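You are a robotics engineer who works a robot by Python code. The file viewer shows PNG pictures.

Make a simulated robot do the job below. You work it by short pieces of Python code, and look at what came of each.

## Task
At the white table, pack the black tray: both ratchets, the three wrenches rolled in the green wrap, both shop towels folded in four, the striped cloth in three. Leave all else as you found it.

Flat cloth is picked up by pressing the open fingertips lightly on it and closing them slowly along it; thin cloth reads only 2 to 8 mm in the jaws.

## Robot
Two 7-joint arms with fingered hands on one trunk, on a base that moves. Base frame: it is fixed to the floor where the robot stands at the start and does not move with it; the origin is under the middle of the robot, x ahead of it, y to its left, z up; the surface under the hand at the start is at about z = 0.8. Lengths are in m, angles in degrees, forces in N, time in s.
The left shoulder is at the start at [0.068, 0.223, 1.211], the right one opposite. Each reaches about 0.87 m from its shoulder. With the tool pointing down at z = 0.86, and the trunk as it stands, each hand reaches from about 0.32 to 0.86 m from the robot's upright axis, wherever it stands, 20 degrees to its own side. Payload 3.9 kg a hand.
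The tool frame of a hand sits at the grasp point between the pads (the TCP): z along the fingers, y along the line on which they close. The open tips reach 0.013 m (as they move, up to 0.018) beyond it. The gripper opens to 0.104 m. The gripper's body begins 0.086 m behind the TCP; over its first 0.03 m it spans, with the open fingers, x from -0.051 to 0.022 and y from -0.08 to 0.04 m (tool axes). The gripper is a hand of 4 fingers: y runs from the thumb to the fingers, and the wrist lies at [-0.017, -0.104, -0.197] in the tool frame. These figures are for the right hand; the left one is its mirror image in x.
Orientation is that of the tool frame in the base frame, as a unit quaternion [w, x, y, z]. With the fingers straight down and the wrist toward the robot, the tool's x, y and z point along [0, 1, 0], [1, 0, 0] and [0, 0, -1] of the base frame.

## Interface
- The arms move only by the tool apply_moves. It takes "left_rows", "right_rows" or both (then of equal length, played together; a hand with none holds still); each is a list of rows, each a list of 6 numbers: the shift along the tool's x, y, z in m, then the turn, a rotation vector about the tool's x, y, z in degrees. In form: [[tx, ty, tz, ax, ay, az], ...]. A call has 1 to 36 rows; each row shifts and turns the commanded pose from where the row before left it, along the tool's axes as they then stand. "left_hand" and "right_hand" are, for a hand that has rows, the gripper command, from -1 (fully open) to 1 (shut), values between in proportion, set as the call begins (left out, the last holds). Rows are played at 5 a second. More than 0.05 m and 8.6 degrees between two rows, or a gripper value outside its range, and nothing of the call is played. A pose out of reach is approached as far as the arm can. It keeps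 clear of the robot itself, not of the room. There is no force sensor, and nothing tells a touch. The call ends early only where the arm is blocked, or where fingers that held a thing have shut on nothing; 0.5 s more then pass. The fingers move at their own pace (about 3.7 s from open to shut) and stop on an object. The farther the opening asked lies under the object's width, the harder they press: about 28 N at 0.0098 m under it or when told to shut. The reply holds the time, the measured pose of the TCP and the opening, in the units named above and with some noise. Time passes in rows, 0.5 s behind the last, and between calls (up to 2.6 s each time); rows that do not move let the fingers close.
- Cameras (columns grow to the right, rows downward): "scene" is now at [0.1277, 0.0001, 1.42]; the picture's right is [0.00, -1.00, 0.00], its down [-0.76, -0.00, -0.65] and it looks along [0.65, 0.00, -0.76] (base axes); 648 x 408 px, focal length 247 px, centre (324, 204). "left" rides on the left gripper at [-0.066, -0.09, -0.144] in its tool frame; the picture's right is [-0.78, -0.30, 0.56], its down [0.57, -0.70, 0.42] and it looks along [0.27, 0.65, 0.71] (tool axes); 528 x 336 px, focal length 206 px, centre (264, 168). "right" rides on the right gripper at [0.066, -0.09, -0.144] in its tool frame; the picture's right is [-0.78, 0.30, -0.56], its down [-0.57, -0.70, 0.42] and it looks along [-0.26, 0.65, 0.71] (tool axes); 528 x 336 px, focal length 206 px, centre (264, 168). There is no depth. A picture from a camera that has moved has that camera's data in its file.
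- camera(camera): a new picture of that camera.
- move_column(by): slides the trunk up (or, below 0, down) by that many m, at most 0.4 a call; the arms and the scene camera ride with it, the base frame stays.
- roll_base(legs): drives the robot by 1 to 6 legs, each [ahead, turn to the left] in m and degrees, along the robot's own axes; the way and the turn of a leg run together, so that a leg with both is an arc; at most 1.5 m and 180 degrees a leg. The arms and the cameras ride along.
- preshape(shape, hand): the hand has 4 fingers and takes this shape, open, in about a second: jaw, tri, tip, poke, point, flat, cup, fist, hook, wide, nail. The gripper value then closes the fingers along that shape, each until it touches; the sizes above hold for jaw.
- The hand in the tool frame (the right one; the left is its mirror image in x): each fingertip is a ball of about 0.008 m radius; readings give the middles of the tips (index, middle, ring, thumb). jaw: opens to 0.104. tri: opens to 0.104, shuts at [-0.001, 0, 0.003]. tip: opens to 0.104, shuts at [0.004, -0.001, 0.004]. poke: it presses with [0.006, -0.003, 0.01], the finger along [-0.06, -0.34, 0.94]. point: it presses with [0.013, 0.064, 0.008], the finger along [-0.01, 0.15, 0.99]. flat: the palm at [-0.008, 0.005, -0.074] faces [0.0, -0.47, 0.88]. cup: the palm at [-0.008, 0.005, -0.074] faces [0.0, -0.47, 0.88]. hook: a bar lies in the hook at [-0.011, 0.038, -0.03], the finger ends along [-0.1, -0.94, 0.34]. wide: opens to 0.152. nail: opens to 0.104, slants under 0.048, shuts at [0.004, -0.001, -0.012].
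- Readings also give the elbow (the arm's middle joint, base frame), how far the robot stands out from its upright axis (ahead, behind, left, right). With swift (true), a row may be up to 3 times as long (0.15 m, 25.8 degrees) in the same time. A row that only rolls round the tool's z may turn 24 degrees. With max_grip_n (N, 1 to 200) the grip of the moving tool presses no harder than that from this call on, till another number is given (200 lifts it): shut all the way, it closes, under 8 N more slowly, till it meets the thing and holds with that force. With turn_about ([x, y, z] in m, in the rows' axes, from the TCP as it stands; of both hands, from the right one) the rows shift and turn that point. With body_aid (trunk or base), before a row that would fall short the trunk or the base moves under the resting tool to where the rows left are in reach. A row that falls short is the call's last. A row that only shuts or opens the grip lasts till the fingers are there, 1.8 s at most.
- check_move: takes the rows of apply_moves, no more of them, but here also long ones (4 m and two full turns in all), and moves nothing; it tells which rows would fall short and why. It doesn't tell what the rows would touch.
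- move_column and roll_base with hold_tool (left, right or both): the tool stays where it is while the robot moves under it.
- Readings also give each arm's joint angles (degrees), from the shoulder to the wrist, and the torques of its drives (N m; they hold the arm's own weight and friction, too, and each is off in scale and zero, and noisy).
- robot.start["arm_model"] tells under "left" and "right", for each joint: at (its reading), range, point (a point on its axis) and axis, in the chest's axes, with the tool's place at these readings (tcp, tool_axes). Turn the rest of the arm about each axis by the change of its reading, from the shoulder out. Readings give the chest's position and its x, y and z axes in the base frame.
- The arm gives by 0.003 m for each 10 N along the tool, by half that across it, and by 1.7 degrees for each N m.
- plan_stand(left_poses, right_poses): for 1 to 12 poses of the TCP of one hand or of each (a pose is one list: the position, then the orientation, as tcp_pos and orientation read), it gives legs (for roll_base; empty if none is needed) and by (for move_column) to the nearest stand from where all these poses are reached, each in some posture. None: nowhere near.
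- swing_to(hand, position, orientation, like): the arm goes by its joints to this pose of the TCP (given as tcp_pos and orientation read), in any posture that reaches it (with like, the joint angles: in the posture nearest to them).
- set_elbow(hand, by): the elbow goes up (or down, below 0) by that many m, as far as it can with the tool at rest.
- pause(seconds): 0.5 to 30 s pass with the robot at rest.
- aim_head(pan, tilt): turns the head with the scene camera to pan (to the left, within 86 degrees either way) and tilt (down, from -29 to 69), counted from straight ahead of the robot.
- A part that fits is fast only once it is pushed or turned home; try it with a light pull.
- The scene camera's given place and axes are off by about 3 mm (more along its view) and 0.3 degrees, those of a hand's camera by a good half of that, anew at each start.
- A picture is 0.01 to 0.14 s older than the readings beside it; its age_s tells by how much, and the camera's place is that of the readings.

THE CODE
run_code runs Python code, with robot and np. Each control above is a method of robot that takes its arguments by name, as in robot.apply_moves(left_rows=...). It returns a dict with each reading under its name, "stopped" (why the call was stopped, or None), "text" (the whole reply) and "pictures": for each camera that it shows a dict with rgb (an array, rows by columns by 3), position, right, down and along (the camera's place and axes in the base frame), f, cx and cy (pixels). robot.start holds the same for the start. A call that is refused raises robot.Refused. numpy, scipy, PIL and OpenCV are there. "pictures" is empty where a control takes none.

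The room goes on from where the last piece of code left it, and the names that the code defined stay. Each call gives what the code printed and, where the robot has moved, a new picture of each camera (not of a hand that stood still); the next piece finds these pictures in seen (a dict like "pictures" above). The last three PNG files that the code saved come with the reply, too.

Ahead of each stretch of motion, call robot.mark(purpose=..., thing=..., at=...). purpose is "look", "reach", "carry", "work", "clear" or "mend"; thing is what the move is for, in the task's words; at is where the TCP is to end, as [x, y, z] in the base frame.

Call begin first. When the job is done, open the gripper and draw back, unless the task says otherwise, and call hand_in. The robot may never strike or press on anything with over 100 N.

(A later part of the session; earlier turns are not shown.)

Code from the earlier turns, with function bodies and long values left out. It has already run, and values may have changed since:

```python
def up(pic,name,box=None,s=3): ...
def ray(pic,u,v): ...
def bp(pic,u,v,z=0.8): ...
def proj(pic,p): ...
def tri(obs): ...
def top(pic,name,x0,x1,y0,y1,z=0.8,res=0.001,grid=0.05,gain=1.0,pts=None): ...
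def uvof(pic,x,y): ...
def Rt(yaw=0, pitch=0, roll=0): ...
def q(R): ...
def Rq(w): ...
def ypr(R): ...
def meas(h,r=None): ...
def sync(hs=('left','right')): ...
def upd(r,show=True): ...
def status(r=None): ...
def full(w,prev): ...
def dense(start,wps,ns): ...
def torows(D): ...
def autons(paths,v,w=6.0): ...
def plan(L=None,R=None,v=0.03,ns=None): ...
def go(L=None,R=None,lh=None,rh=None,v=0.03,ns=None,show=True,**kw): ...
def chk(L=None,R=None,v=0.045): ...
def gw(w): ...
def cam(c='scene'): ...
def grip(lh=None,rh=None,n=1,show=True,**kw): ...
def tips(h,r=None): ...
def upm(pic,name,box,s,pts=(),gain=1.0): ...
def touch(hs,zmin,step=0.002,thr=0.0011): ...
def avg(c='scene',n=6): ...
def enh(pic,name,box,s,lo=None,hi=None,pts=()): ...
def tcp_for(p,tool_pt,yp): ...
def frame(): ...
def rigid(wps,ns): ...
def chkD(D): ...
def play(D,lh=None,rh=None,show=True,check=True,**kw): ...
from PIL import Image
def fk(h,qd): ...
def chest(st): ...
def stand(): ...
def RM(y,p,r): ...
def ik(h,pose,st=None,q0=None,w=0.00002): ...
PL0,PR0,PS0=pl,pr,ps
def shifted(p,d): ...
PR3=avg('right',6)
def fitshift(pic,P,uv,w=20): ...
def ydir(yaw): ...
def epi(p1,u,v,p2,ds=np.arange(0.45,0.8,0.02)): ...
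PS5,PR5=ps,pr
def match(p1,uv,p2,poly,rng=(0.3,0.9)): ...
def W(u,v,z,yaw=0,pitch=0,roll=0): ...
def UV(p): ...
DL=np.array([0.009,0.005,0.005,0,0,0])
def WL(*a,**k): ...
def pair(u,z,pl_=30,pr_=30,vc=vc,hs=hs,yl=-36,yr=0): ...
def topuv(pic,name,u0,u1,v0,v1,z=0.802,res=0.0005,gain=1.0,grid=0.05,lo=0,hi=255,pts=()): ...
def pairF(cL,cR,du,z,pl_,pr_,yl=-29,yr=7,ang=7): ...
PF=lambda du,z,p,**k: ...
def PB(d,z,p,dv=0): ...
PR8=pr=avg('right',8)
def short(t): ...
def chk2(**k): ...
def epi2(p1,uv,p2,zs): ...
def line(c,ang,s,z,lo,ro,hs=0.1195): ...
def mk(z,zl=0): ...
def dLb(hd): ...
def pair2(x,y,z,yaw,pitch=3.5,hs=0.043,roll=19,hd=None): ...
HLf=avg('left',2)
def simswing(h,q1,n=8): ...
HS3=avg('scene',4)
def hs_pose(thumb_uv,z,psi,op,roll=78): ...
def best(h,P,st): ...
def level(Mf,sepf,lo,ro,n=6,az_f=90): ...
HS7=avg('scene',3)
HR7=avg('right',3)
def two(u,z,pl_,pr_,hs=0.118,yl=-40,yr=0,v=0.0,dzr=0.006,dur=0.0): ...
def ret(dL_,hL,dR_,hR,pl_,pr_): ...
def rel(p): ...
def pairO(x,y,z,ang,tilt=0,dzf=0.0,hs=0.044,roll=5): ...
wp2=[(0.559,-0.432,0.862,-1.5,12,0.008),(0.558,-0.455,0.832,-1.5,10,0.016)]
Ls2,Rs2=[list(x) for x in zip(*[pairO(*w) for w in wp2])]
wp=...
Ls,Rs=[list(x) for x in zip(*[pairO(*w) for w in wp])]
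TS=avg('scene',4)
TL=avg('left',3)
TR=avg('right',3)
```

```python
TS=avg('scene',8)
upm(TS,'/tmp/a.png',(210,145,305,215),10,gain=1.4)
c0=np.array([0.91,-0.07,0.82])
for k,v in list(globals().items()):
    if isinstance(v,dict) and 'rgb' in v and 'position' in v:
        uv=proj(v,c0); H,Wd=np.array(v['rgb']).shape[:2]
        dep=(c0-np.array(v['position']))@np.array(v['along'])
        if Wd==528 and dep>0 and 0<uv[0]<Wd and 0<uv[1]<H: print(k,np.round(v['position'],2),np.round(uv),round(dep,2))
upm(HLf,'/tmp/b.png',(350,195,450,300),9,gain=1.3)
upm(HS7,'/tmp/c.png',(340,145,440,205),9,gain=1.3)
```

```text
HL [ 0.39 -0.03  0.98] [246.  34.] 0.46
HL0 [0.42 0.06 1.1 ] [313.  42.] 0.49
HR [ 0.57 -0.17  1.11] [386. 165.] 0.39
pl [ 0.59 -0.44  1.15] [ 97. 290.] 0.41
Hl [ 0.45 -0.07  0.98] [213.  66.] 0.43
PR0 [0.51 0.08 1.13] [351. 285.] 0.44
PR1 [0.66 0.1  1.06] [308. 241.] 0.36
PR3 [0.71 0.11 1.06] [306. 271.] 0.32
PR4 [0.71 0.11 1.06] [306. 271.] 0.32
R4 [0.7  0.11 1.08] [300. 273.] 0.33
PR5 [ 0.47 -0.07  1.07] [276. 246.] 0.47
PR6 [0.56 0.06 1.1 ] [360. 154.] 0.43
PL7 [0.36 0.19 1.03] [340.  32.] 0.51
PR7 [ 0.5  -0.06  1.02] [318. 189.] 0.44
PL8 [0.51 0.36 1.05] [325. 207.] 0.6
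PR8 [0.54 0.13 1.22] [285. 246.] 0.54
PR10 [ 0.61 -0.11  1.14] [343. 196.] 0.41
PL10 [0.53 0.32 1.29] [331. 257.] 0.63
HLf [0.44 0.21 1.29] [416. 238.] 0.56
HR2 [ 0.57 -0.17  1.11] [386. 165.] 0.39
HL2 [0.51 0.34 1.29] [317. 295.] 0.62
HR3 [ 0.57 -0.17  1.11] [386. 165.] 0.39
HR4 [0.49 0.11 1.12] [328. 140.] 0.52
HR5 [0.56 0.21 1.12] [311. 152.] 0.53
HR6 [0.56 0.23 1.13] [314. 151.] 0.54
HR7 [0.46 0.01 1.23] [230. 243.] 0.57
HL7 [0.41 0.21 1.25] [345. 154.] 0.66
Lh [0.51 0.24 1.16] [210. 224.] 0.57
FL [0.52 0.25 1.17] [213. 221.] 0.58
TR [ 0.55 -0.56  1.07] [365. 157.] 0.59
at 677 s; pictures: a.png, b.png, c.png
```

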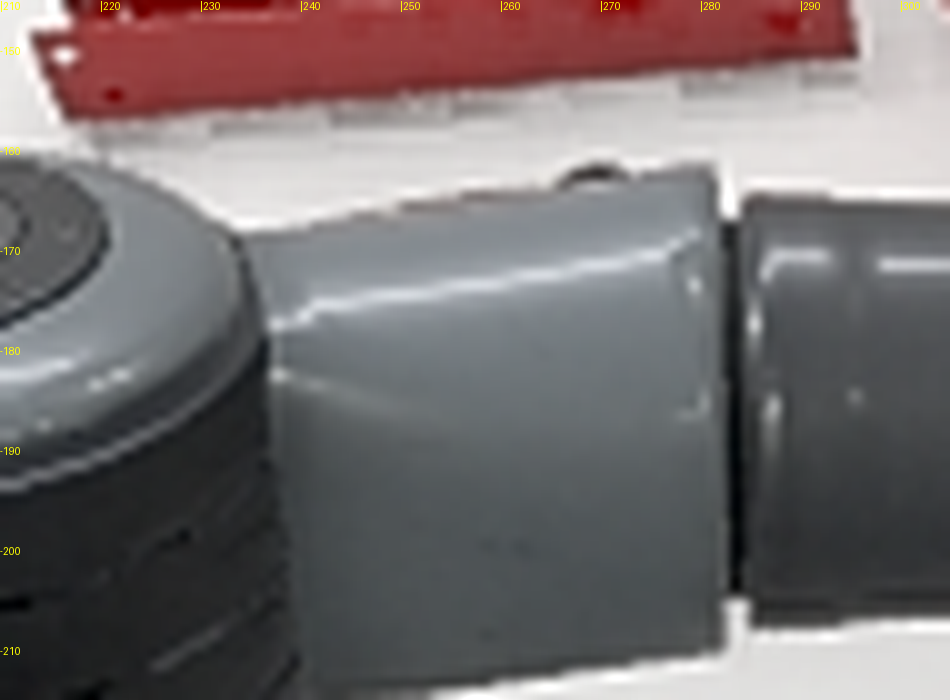

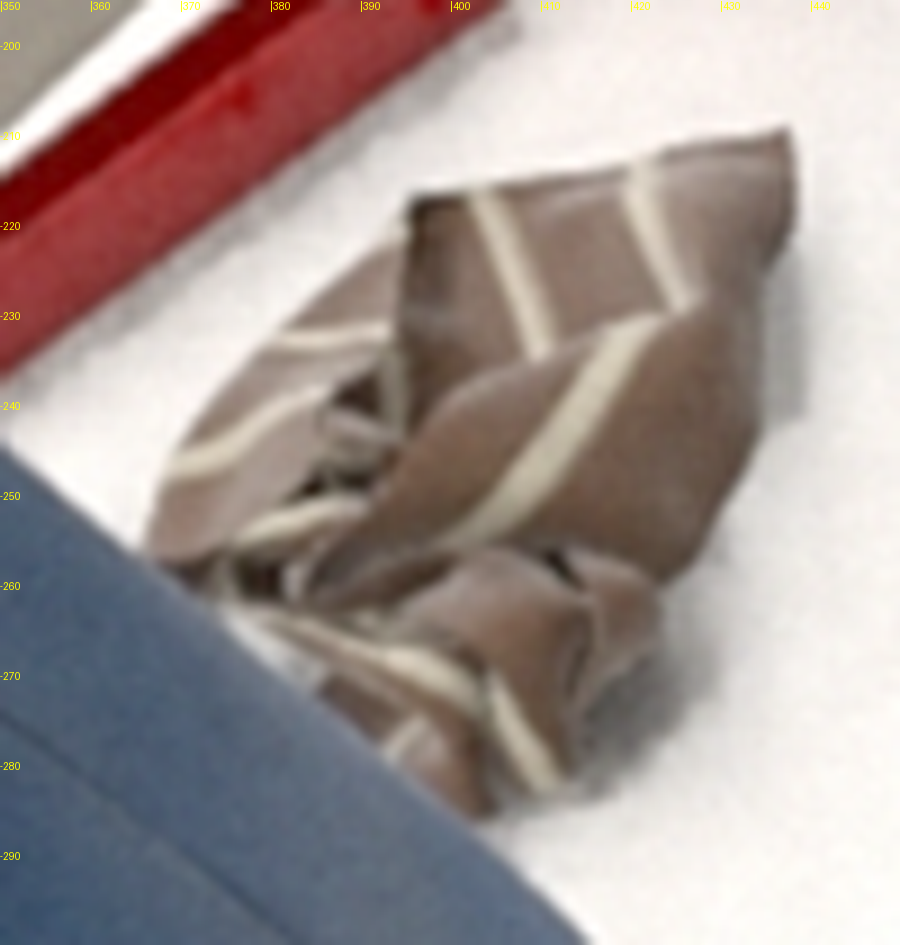

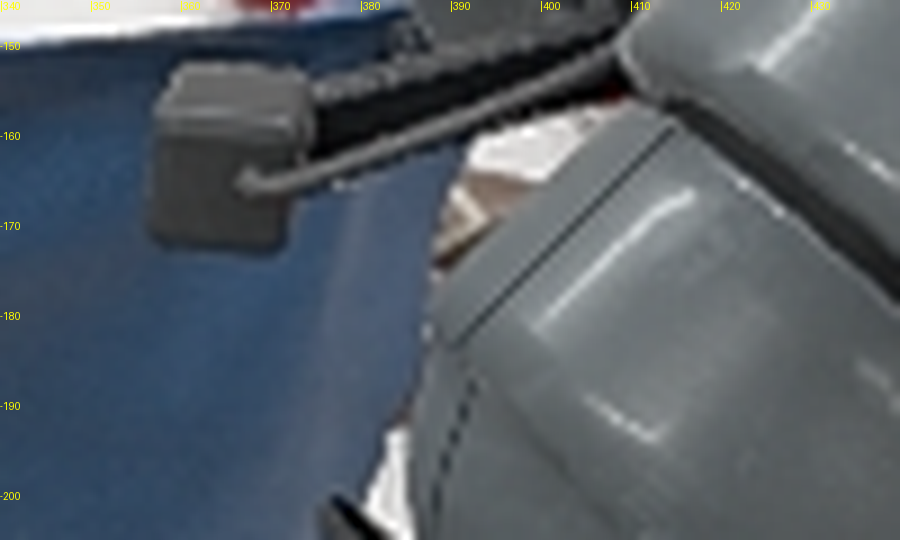

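```python
top(shifted(HLf,-DL[:3]),'/tmp/a.png',0.78,1.08,-0.26,0.12,z=0.81,res=0.0004,gain=1.2)
top(HS3,'/tmp/b.png',0.78,1.08,-0.26,0.12,z=0.81,res=0.0004,gain=1.2)
ims=[]
for P_,g in ((PR0,1.8),(PR3,1.8),(PR8,1.8),(PR5,1.8)):
    uv=proj(P_,c0); b=(int(uv[0]-75),int(min(uv[1]-65,336-130)),int(uv[0]+75),int(min(uv[1]+65,336)))
    upm(P_,'/tmp/t.png',b,3.4,gain=g); ims.append(Image.open('/tmp/t.png').copy())
I=Image.new('RGB',(1020,884))
for i,im in enumerate(ims): I.paste(im,((i%2)*510,(i//2)*442))
I.save('/tmp/c.png')
```

```text
at 677 s; pictures: b.png, t.png, c.png
```

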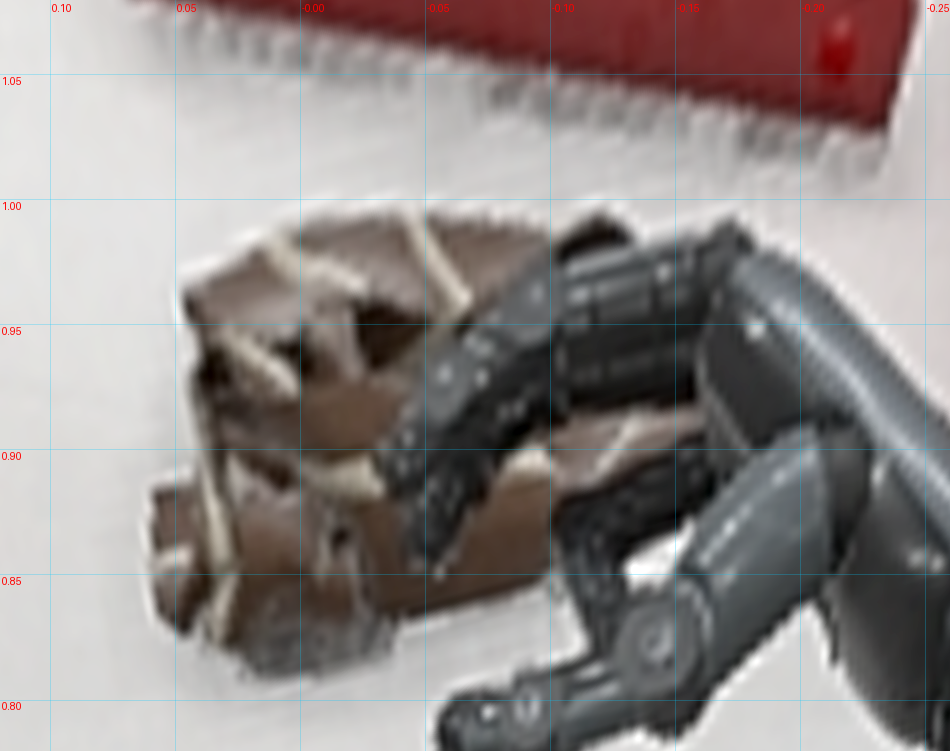

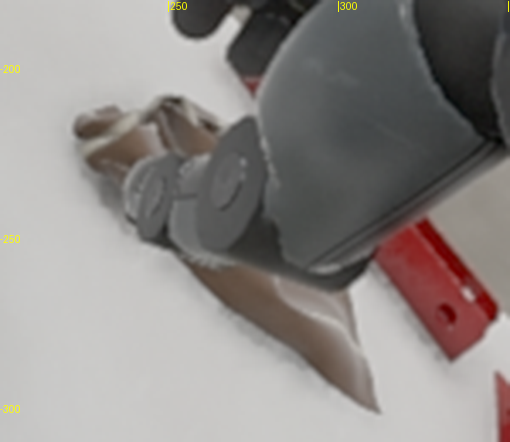

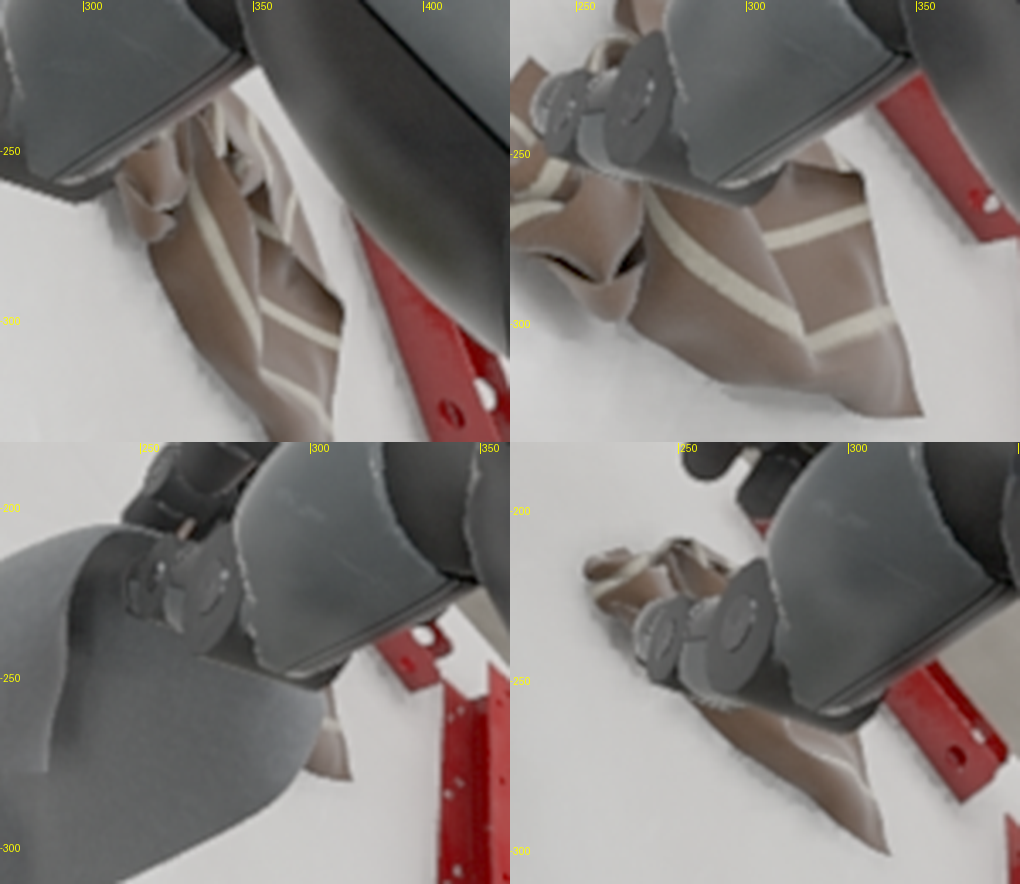

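```python
top(shifted(HLf,-DL[:3]),'/tmp/a.png',0.78,1.08,-0.26,0.12,z=0.808,res=0.0004,gain=1.2)
top(PR3,'/tmp/b.png',0.78,1.08,-0.26,0.12,z=0.808,res=0.0004,gain=1.8)
print(tri([(PR3,351,327),(PR5,312,301),(PR8,312,279),(HR7,260,276)]))
for hd in (0,8,15):
    s2=[0.2,-0.05,hd,1.21]
    for yaw in (45,60,75,90):
        print(hd,yaw,best('right',[0.905,-0.165,0.812,yaw,2.5,0],s2))
```

```text
(array([ 0.9152, -0.1993,  0.7995]), [array([-0.1, -2.9]), array([-1.1, -1.1]), array([0.8, 2.2]), array([-0.1,  0.1])])
0 45 ([55, 38, -64, 67, 76, -38, -11], 0.0, [0.52, -0.39, 1.1])
0 60 ([60, 34, -63, 55, 98, -45, -43], 0.0, [0.54, -0.36, 1.11])
0 75 ([62, 18, -35, 30, 85, -66, -71], 0.2, [0.55, -0.29, 1.11])
0 90 ([67, 16, -38, 21, 91, -71, -88], 17.6, [0.56, -0.27, 1.13])
8 45 ([39, 44, -44, 77, 65, -45, -10], 0.0, [0.52, -0.4, 1.06])
8 60 ([53, 49, -62, 69, 97, -41, -36], 0.0, [0.55, -0.39, 1.12])
8 75 ([56, 42, -57, 55, 107, -55, -62], 0.0, [0.57, -0.36, 1.11])
8 90 ([59, 26, -30, 29, 87, -76, -85], 0.2, [0.58, -0.28, 1.11])
15 45 ([30, 54, -40, 85, 65, -43, -6], 0.0, [0.53, -0.41, 1.07])
15 60 ([46, 61, -60, 78, 99, -37, -34], 0.0, [0.56, -0.41, 1.13])
15 75 ([48, 55, -55, 66, 109, -51, -59], 0.0, [0.58, -0.38, 1.12])
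15 90 ([53, 47, -52, 51, 112, -66, -78], 0.0, [0.59, -0.34, 1.12])
at 677 s; pictures: a.png, b.png
```

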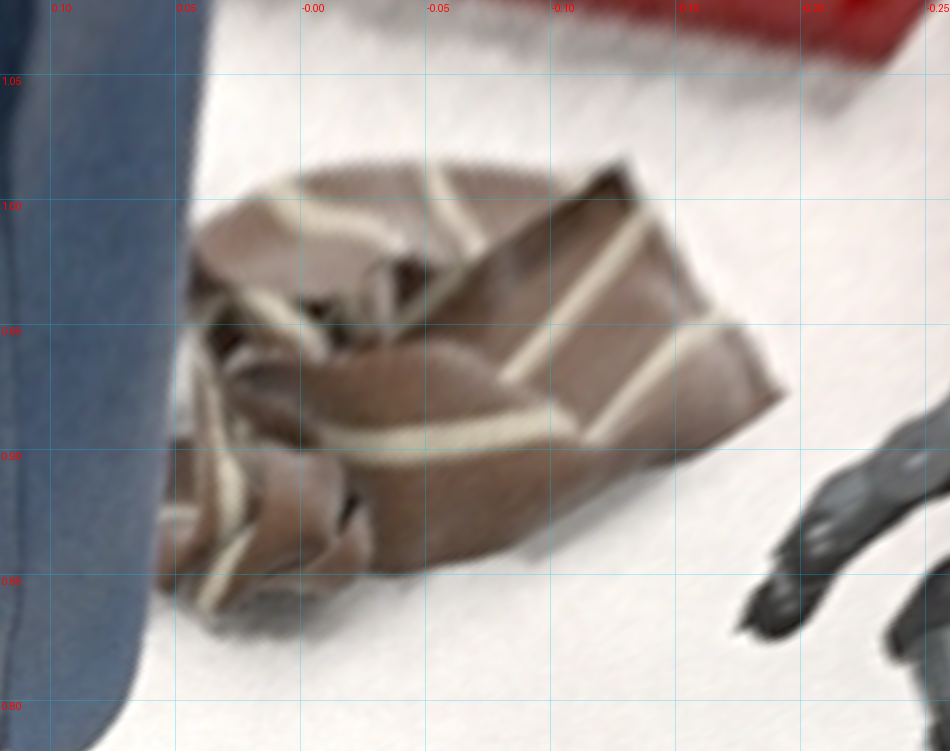

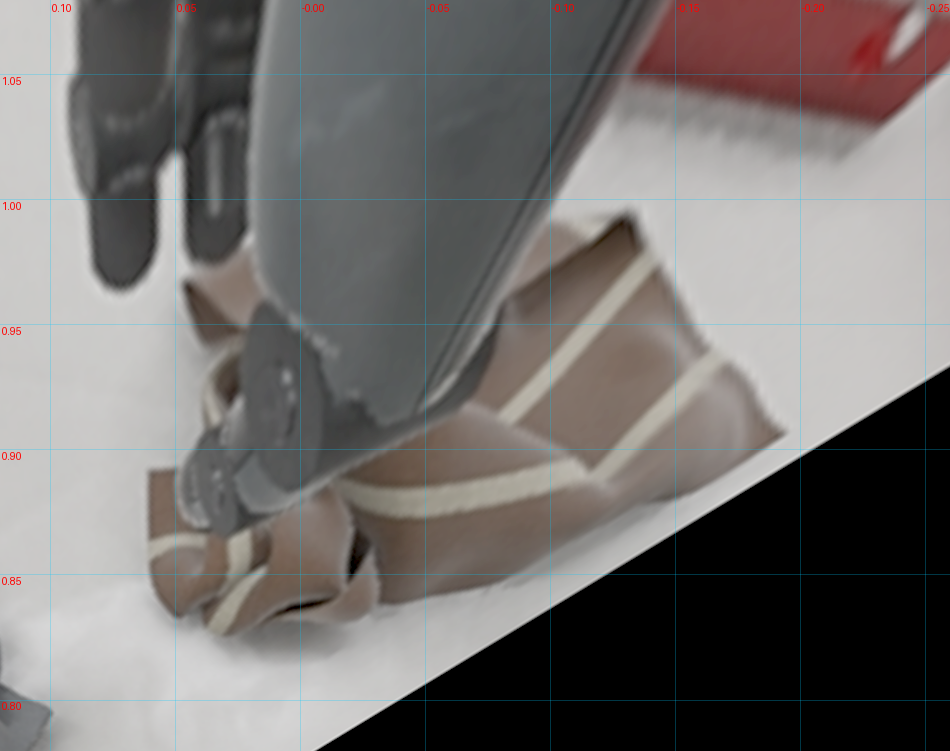

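```python
robot.mark(purpose='reach',thing='striped cloth, free corner',at=[0.917,-0.165,0.815])
r=robot.roll_base(legs=[[0.098,29]]); upd(r,False); sync(); status(r); print(r['stopped'])
O=np.array(stand()[:2]); PH=stand()[2]; DL=np.r_[dLb(PH),0,0,0]; print(O,PH,DL)
```

```text
left pos [ 0.776  -0.2025  0.9383] ypr [-63.3   2.5   4.9] err mm [0. 0. 0.] w 0.0249 tri q [79, 10, -78, 77, 66, -45, 12]
right pos [ 0.8454 -0.1654  0.9291] ypr [116.9   2.8   5.2] err mm [0. 0. 0.] w 0.0246 tri q [53, 38, -25, 59, 92, -104, -82]
t 679.0 base [0.2007, -0.0465, 10.8] chest z 1.2105
None
[ 0.2007 -0.0465] 10.8 [0.0094 0.0038 0.008  0.     0.     0.    ]
at 679 s; pictures: scene, right, left
```

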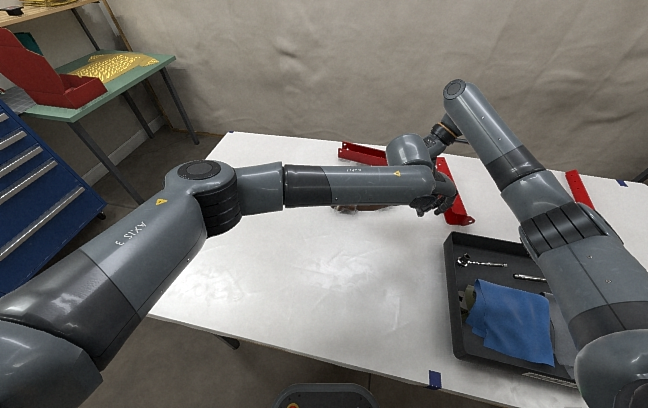

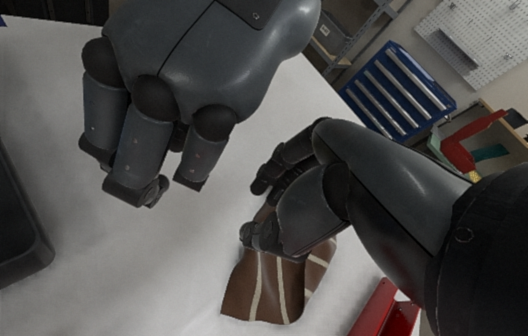

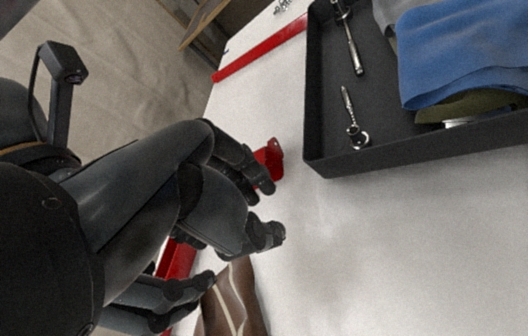

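```python
SR0=avg('right',3); SL0=avg('left',3)
Lp=[[0.755,-0.08,0.95,-55,2,0],[0.80,0.15,0.955,-35,0,0]]
Rp=[[0.86,-0.17,0.925,108,2.5,4],[0.915,-0.172,0.872,78,2.5,0]]
print(chk2(L=Lp,R=Rp))
r=go(L=Lp,R=Rp,rh=gw(0.038),v=0.03)
SS=avg('scene',5); SR=avg('right',4); SL=avg('left',4)
t=tips('right'); g=t.copy(); g[:,2]=0.803
top(SR,'/tmp/a.png',0.82,1.02,-0.24,-0.04,z=0.804,res=0.0002,gain=1.8,grid=0.02,pts=list(g))
upm(SL,'/tmp/b.png',(230,60,400,230),6,gain=1.3)
top(SS,'/tmp/c.png',0.78,1.08,-0.26,0.12,z=0.808,res=0.0004,gain=1.2)
```

```text
every row is in reach
left pos [0.7991 0.1494 0.9552] ypr [-35.   -0.1  -0.1] err mm [-0.9 -0.6  0.2] w 0.0249 tri q [65, 58, -69, 103, 72, -48, 17]
right pos [ 0.9144 -0.1716  0.8725] ypr [78.1  2.6  0. ] err mm [-0.6  0.4  0.5] w 0.0361 tri q [45, 38, -22, 62, 81, -75, -59]
t 682.5 base [0.2006, -0.0465, 10.8] chest z 1.2108
at 683 s; pictures: scene, right, left, a.png, b.png, c.png
```

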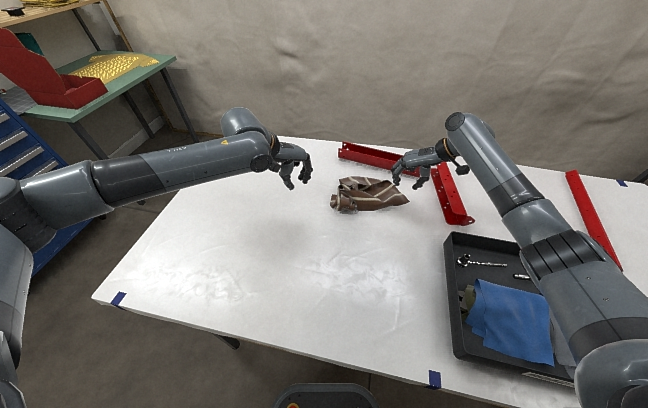

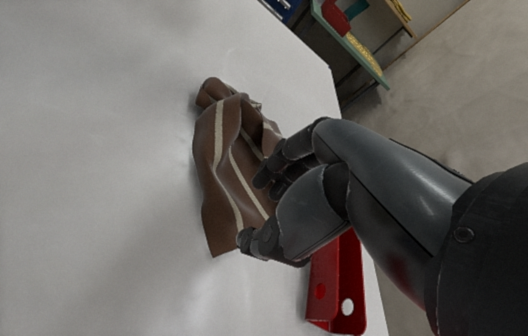

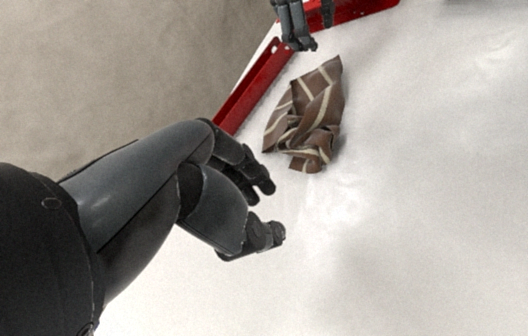

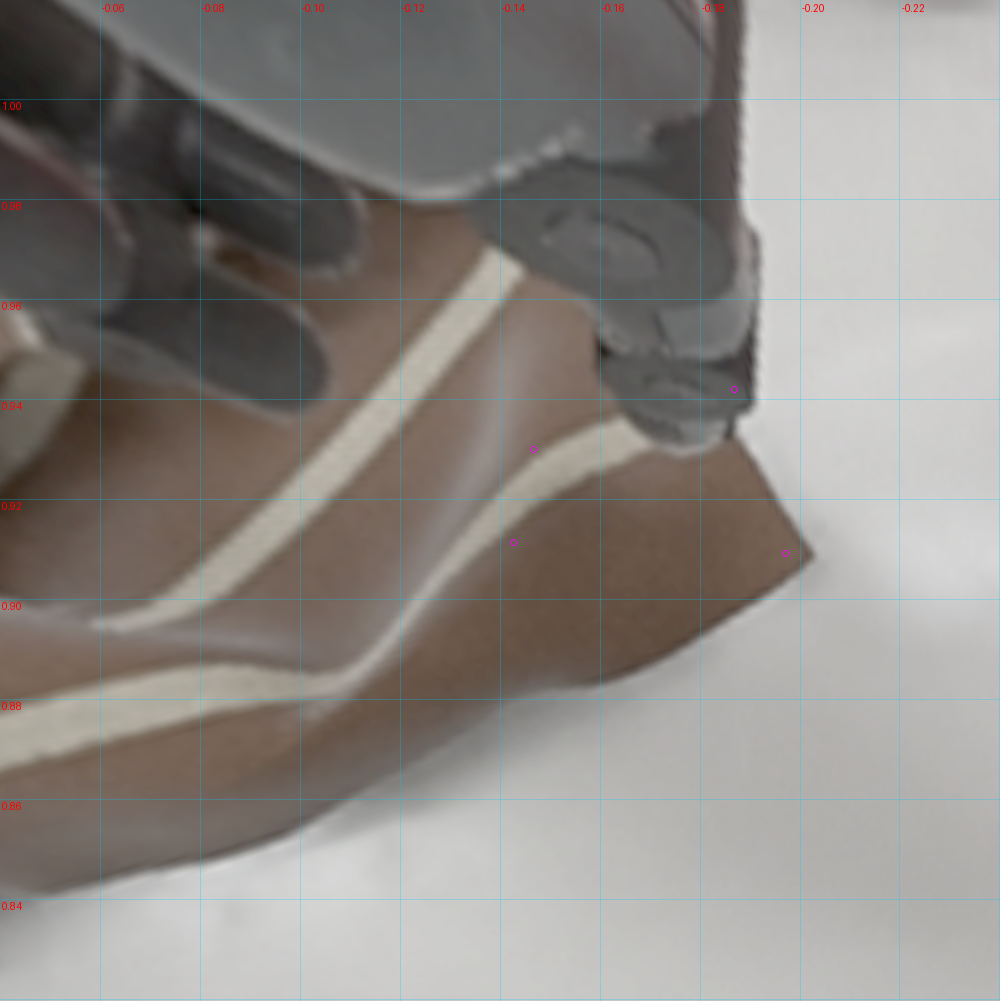

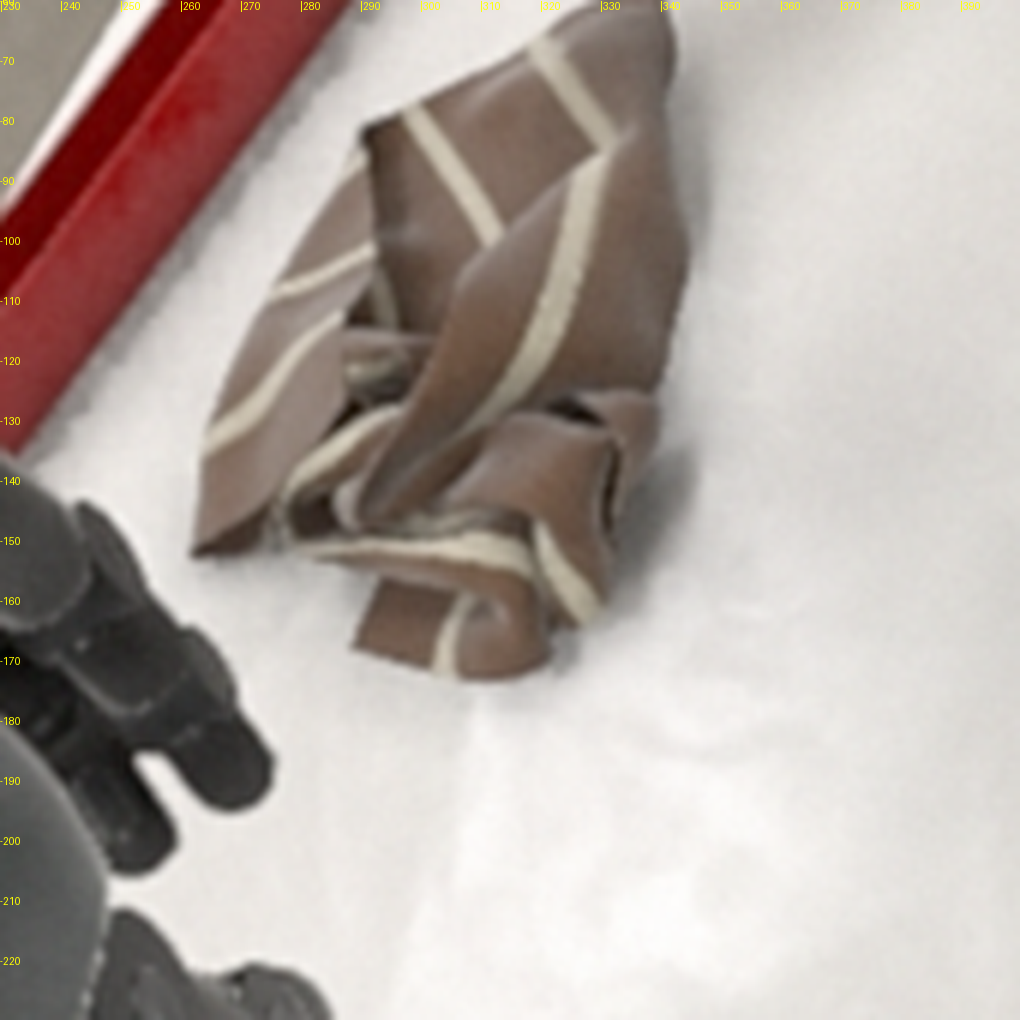

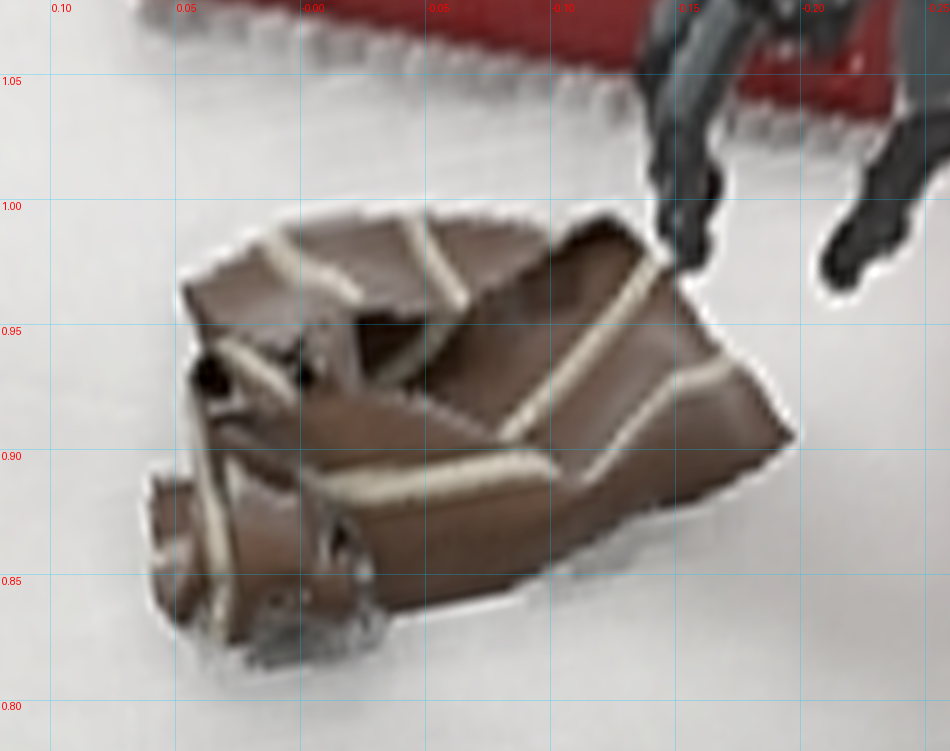

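```python
SLs=shifted(SL,-DL[:3])
top(SLs,'/tmp/a.png',0.86,1.06,-0.08,0.12,z=0.804,res=0.0002,gain=1.3,grid=0.02)
enh(SL,'/tmp/b.png',(250,100,310,165),15,lo=30,hi=230)
enh(SS,'/tmp/c.png',(325,168,375,215),19,lo=20,hi=230)
for hd,x,cz in ((10.8,0.2,1.21),(0,0.2,1.21),(0,0.2,1.13),(3,0.26,1.21)):
    s2=[x,-0.045,hd,cz]
    for yaw,roll in ((-110,15),(-90,10),(-70,5),(-50,0)):
        print(hd,x,cz,yaw,roll,best('left',[0.962,0.025,0.82,yaw,2.5,roll],s2))
    print('   R',best('right',[0.915,-0.165,0.812,78,2.5,0],s2))
```

```text
10.8 0.2 1.21 -110 15 ([72, 2, -44, 21, 91, -59, -109], 76.8, [0.52, 0.16, 1.13])
10.8 0.2 1.21 -90 10 ([72, 2, -47, 21, 91, -52, -89], 62.1, [0.52, 0.16, 1.13])
10.8 0.2 1.21 -70 5 ([72, 1, -52, 21, 91, -44, -67], 48.9, [0.52, 0.16, 1.13])
10.8 0.2 1.21 -50 0 ([73, 1, -61, 21, 91, -38, -42], 36.2, [0.52, 0.16, 1.13])
   R ([55, 44, -54, 51, 109, -58, -67], 0.0, [0.58, -0.34, 1.12])
0 0.2 1.21 -110 15 ([69, 13, -39, 21, 91, -65, -110], 47.5, [0.56, 0.16, 1.13])
0 0.2 1.21 -90 10 ([69, 12, -41, 21, 91, -58, -90], 32.3, [0.56, 0.16, 1.13])
0 0.2 1.21 -70 5 ([69, 12, -46, 21, 91, -51, -68], 18.5, [0.56, 0.15, 1.13])
0 0.2 1.21 -50 0 ([69, 12, -52, 21, 90, -44, -45], 5.1, [0.56, 0.15, 1.13])
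   R ([66, 16, -38, 21, 91, -65, -79], 8.9, [0.56, -0.27, 1.12])
0 0.2 1.13 -110 15 ([75, 15, -37, 21, 91, -73, -106], 33.0, [0.57, 0.16, 1.09])
0 0.2 1.13 -90 10 ([75, 14, -40, 21, 91, -66, -86], 17.4, [0.57, 0.16, 1.09])
0 0.2 1.13 -70 5 ([75, 14, -43, 21, 90, -60, -64], 3.3, [0.57, 0.15, 1.08])
0 0.2 1.13 -50 0 ([72, 27, -65, 45, 94, -47, -27], 0.0, [0.57, 0.22, 1.08])
   R ([64, 24, -34, 40, 85, -74, -65], 0.1, [0.56, -0.31, 1.05])
3 0.26 1.21 -110 15 ([69, 9, -38, 21, 91, -71, -110], 15.8, [0.61, 0.16, 1.13])
3 0.26 1.21 -90 10 ([67, 10, -37, 24, 86, -65, -88], 0.5, [0.61, 0.17, 1.12])
3 0.26 1.21 -70 5 ([64, 24, -64, 49, 98, -47, -53], 0.0, [0.6, 0.23, 1.12])
3 0.26 1.21 -50 0 ([62, 29, -68, 60, 82, -39, -17], 0.0, [0.59, 0.26, 1.11])
   R ([54, 44, -60, 68, 105, -53, -58], 0.0, [0.59, -0.4, 1.11])
at 683 s; pictures: a.png, b.png, c.png
```

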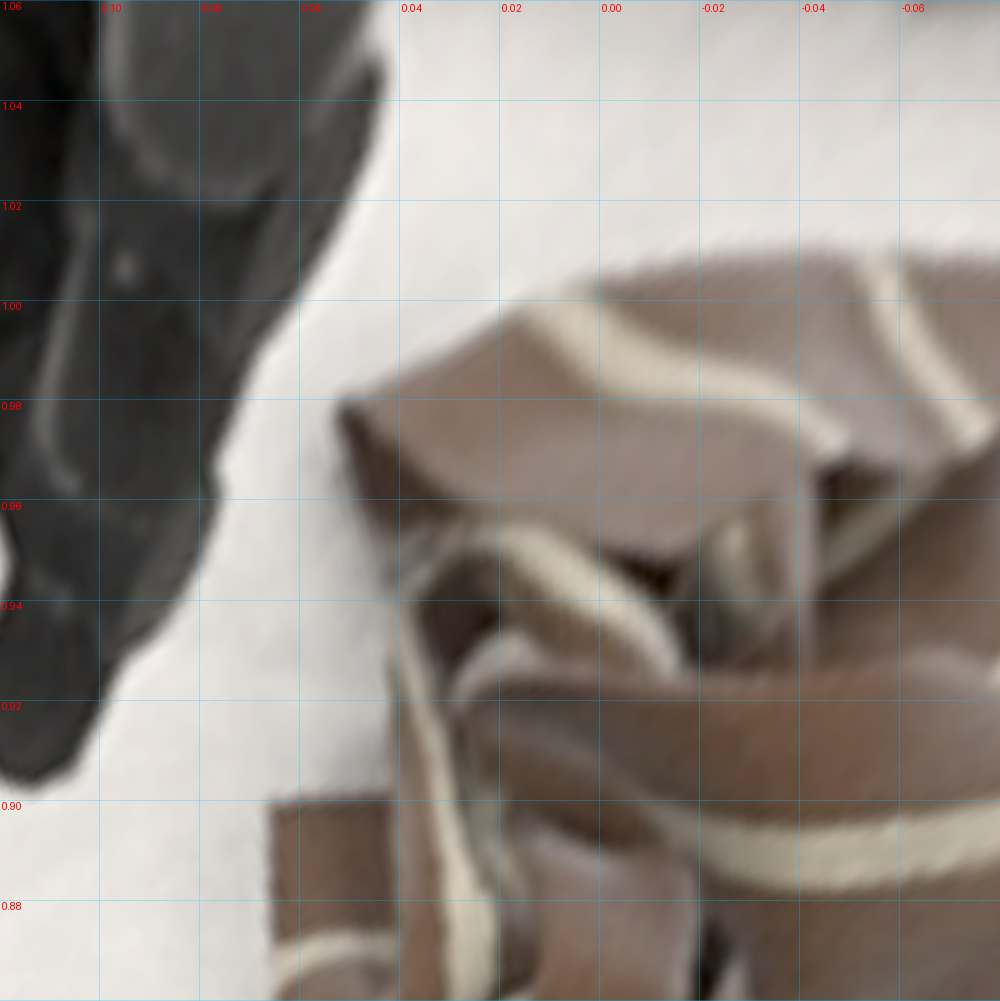

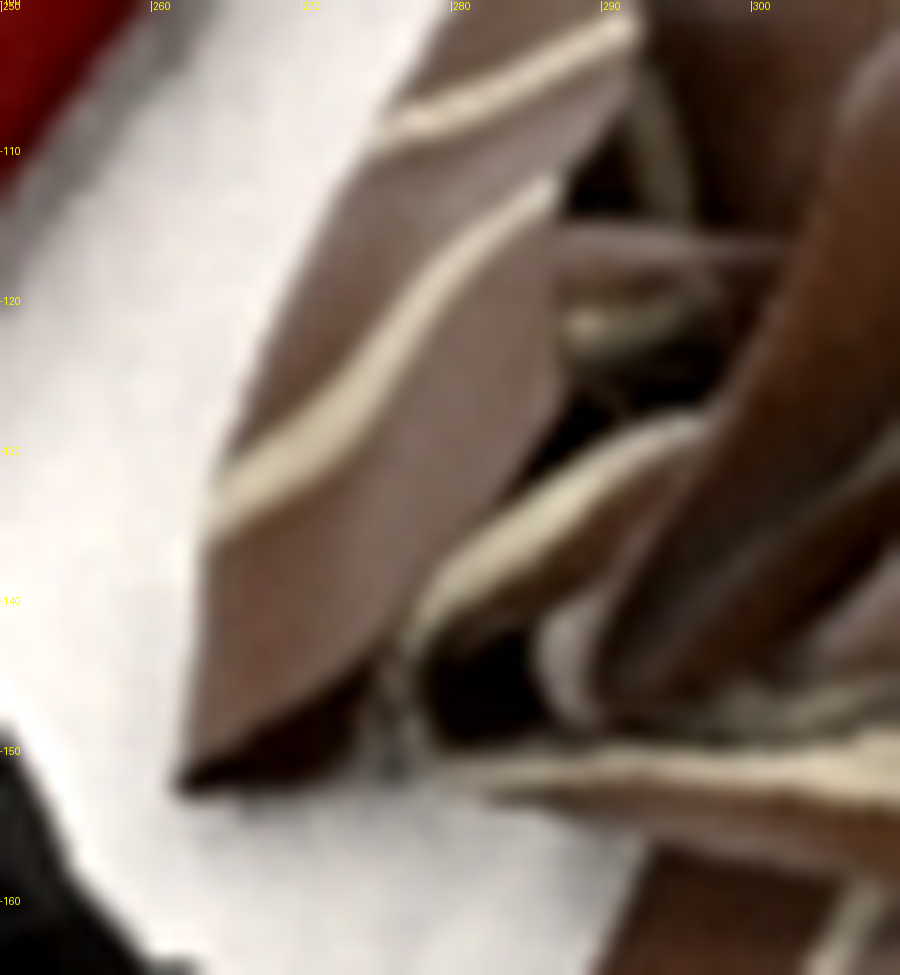

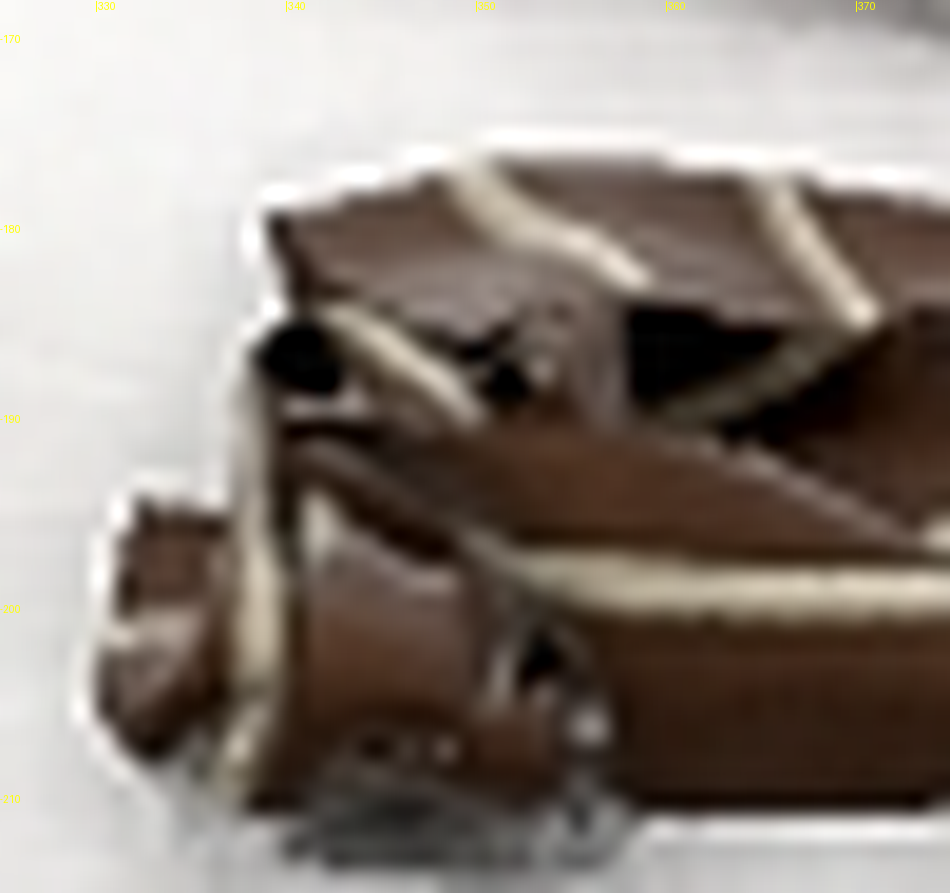

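```python
robot.mark(purpose='reach',thing='striped cloth, both far corners',at=[0.955,0.03,0.82])
r=robot.roll_base(legs=[[0.045,-9]],hold_tool='both'); upd(r,False); sync(); status(r); print(r['stopped'])
O=np.array(stand()[:2]); PH=stand()[2]; DL=np.r_[dLb(PH),0,0,0]; print(O,PH,DL)
for yaw in (-30,-50,-70,-90):
    print(yaw,chk2(L=[[0.962,0.03,0.87,yaw,2.5,0],[0.962,0.03,0.82,yaw,2.5,0]])[:100])
print(chk2(R=[[0.915,-0.16,0.81,78,2.5,0]]))
```

```text
left pos [0.8008 0.1459 0.9557] ypr [-35.3   0.3   0.1] err mm [0. 0. 0.] w 0.0249 tri q [56, 79, -67, 122, 65, -43, 28]
right pos [ 0.9143 -0.1752  0.873 ] ypr [77.6  2.4  0.1] err mm [0. 0. 0.] w 0.0361 tri q [46, 31, -27, 67, 78, -76, -55]
t 684.7 base [0.2435, -0.043, 1.2] chest z 1.2097
None
[ 0.2435 -0.043 ] 1.2 [0.01   0.0022 0.008  0.     0.     0.    ]
-30 every row is in reach
-50 every row is in reach
-70 left hand would fall short: row 8 (row 8: the arm is stretched; short by 0.007 m and 0.0 degrees; th
-90 left hand would fall short: row 9, 10, 11, 12 (row 9: the arm is stretched; short by 0.015 m and 3.0
every row is in reach
at 685 s; pictures: scene, right, left
```

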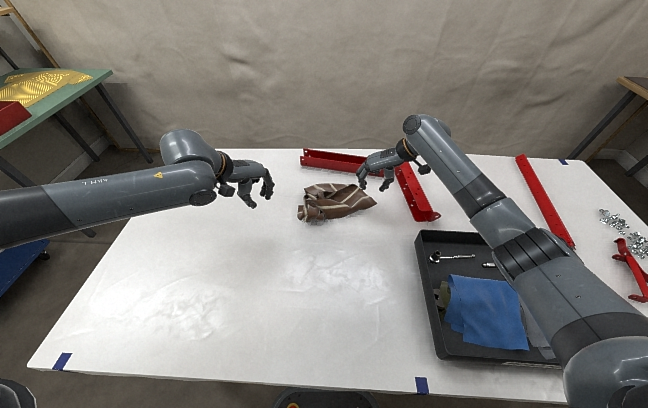

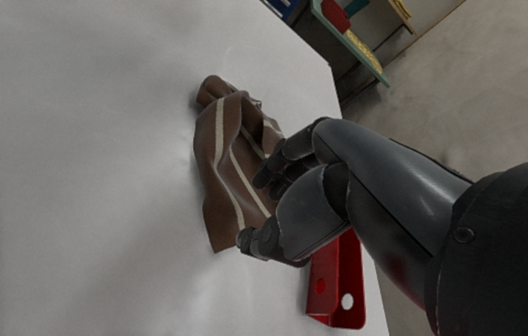

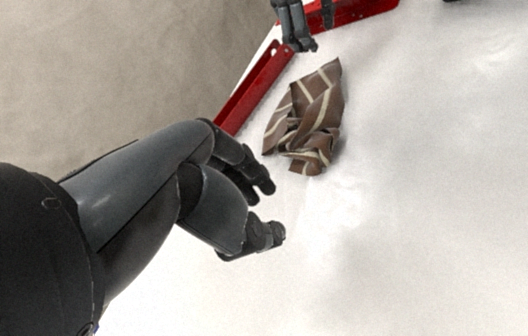

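```python
SR=avg('right',4)
Gt=bp(SR,213.5,253.5,0.804); print(Gt)
Lp=[[0.89,0.085,0.915,-35,1,0],[0.958,0.05,0.882,-35,2.5,0]]
r=go(L=Lp,lh=gw(0.034),v=0.025)
SL2=avg('left',5); SR=avg('right',4); SS=avg('scene',5)
t=tips('left'); g=t.copy(); g[:,2]=0.812
top(SL2,'/tmp/a.png',0.88,1.06,-0.08,0.10,z=0.812,res=0.0002,gain=1.3,grid=0.02,pts=list(g))
upm(SL2,'/tmp/b.png',(230,110,380,290),6,gain=1.4)
t=tips('right'); g=t.copy(); g[:,2]=0.803
top(SR,'/tmp/c.png',0.84,1.0,-0.23,-0.07,z=0.804,res=0.0002,gain=1.8,grid=0.02,pts=list(g))
```

```text
[ 0.9077 -0.2027  0.804 ]
left pos [0.9578 0.0498 0.8813] ypr [-35.    2.3   0.1] err mm [-0.2 -0.2 -0.7] w 0.0342 tri q [65, 41, -73, 76, 67, -39, 17]
right pos [ 0.9147 -0.1752  0.8725] ypr [77.6  2.4  0.1] err mm [ 0.4  0.  -0.5] w 0.0361 tri q [46, 31, -27, 67, 78, -76, -55]
t 687.0 base [0.2435, -0.043, 1.2] chest z 1.2094
at 687 s; pictures: scene, left, a.png, b.png, c.png
```

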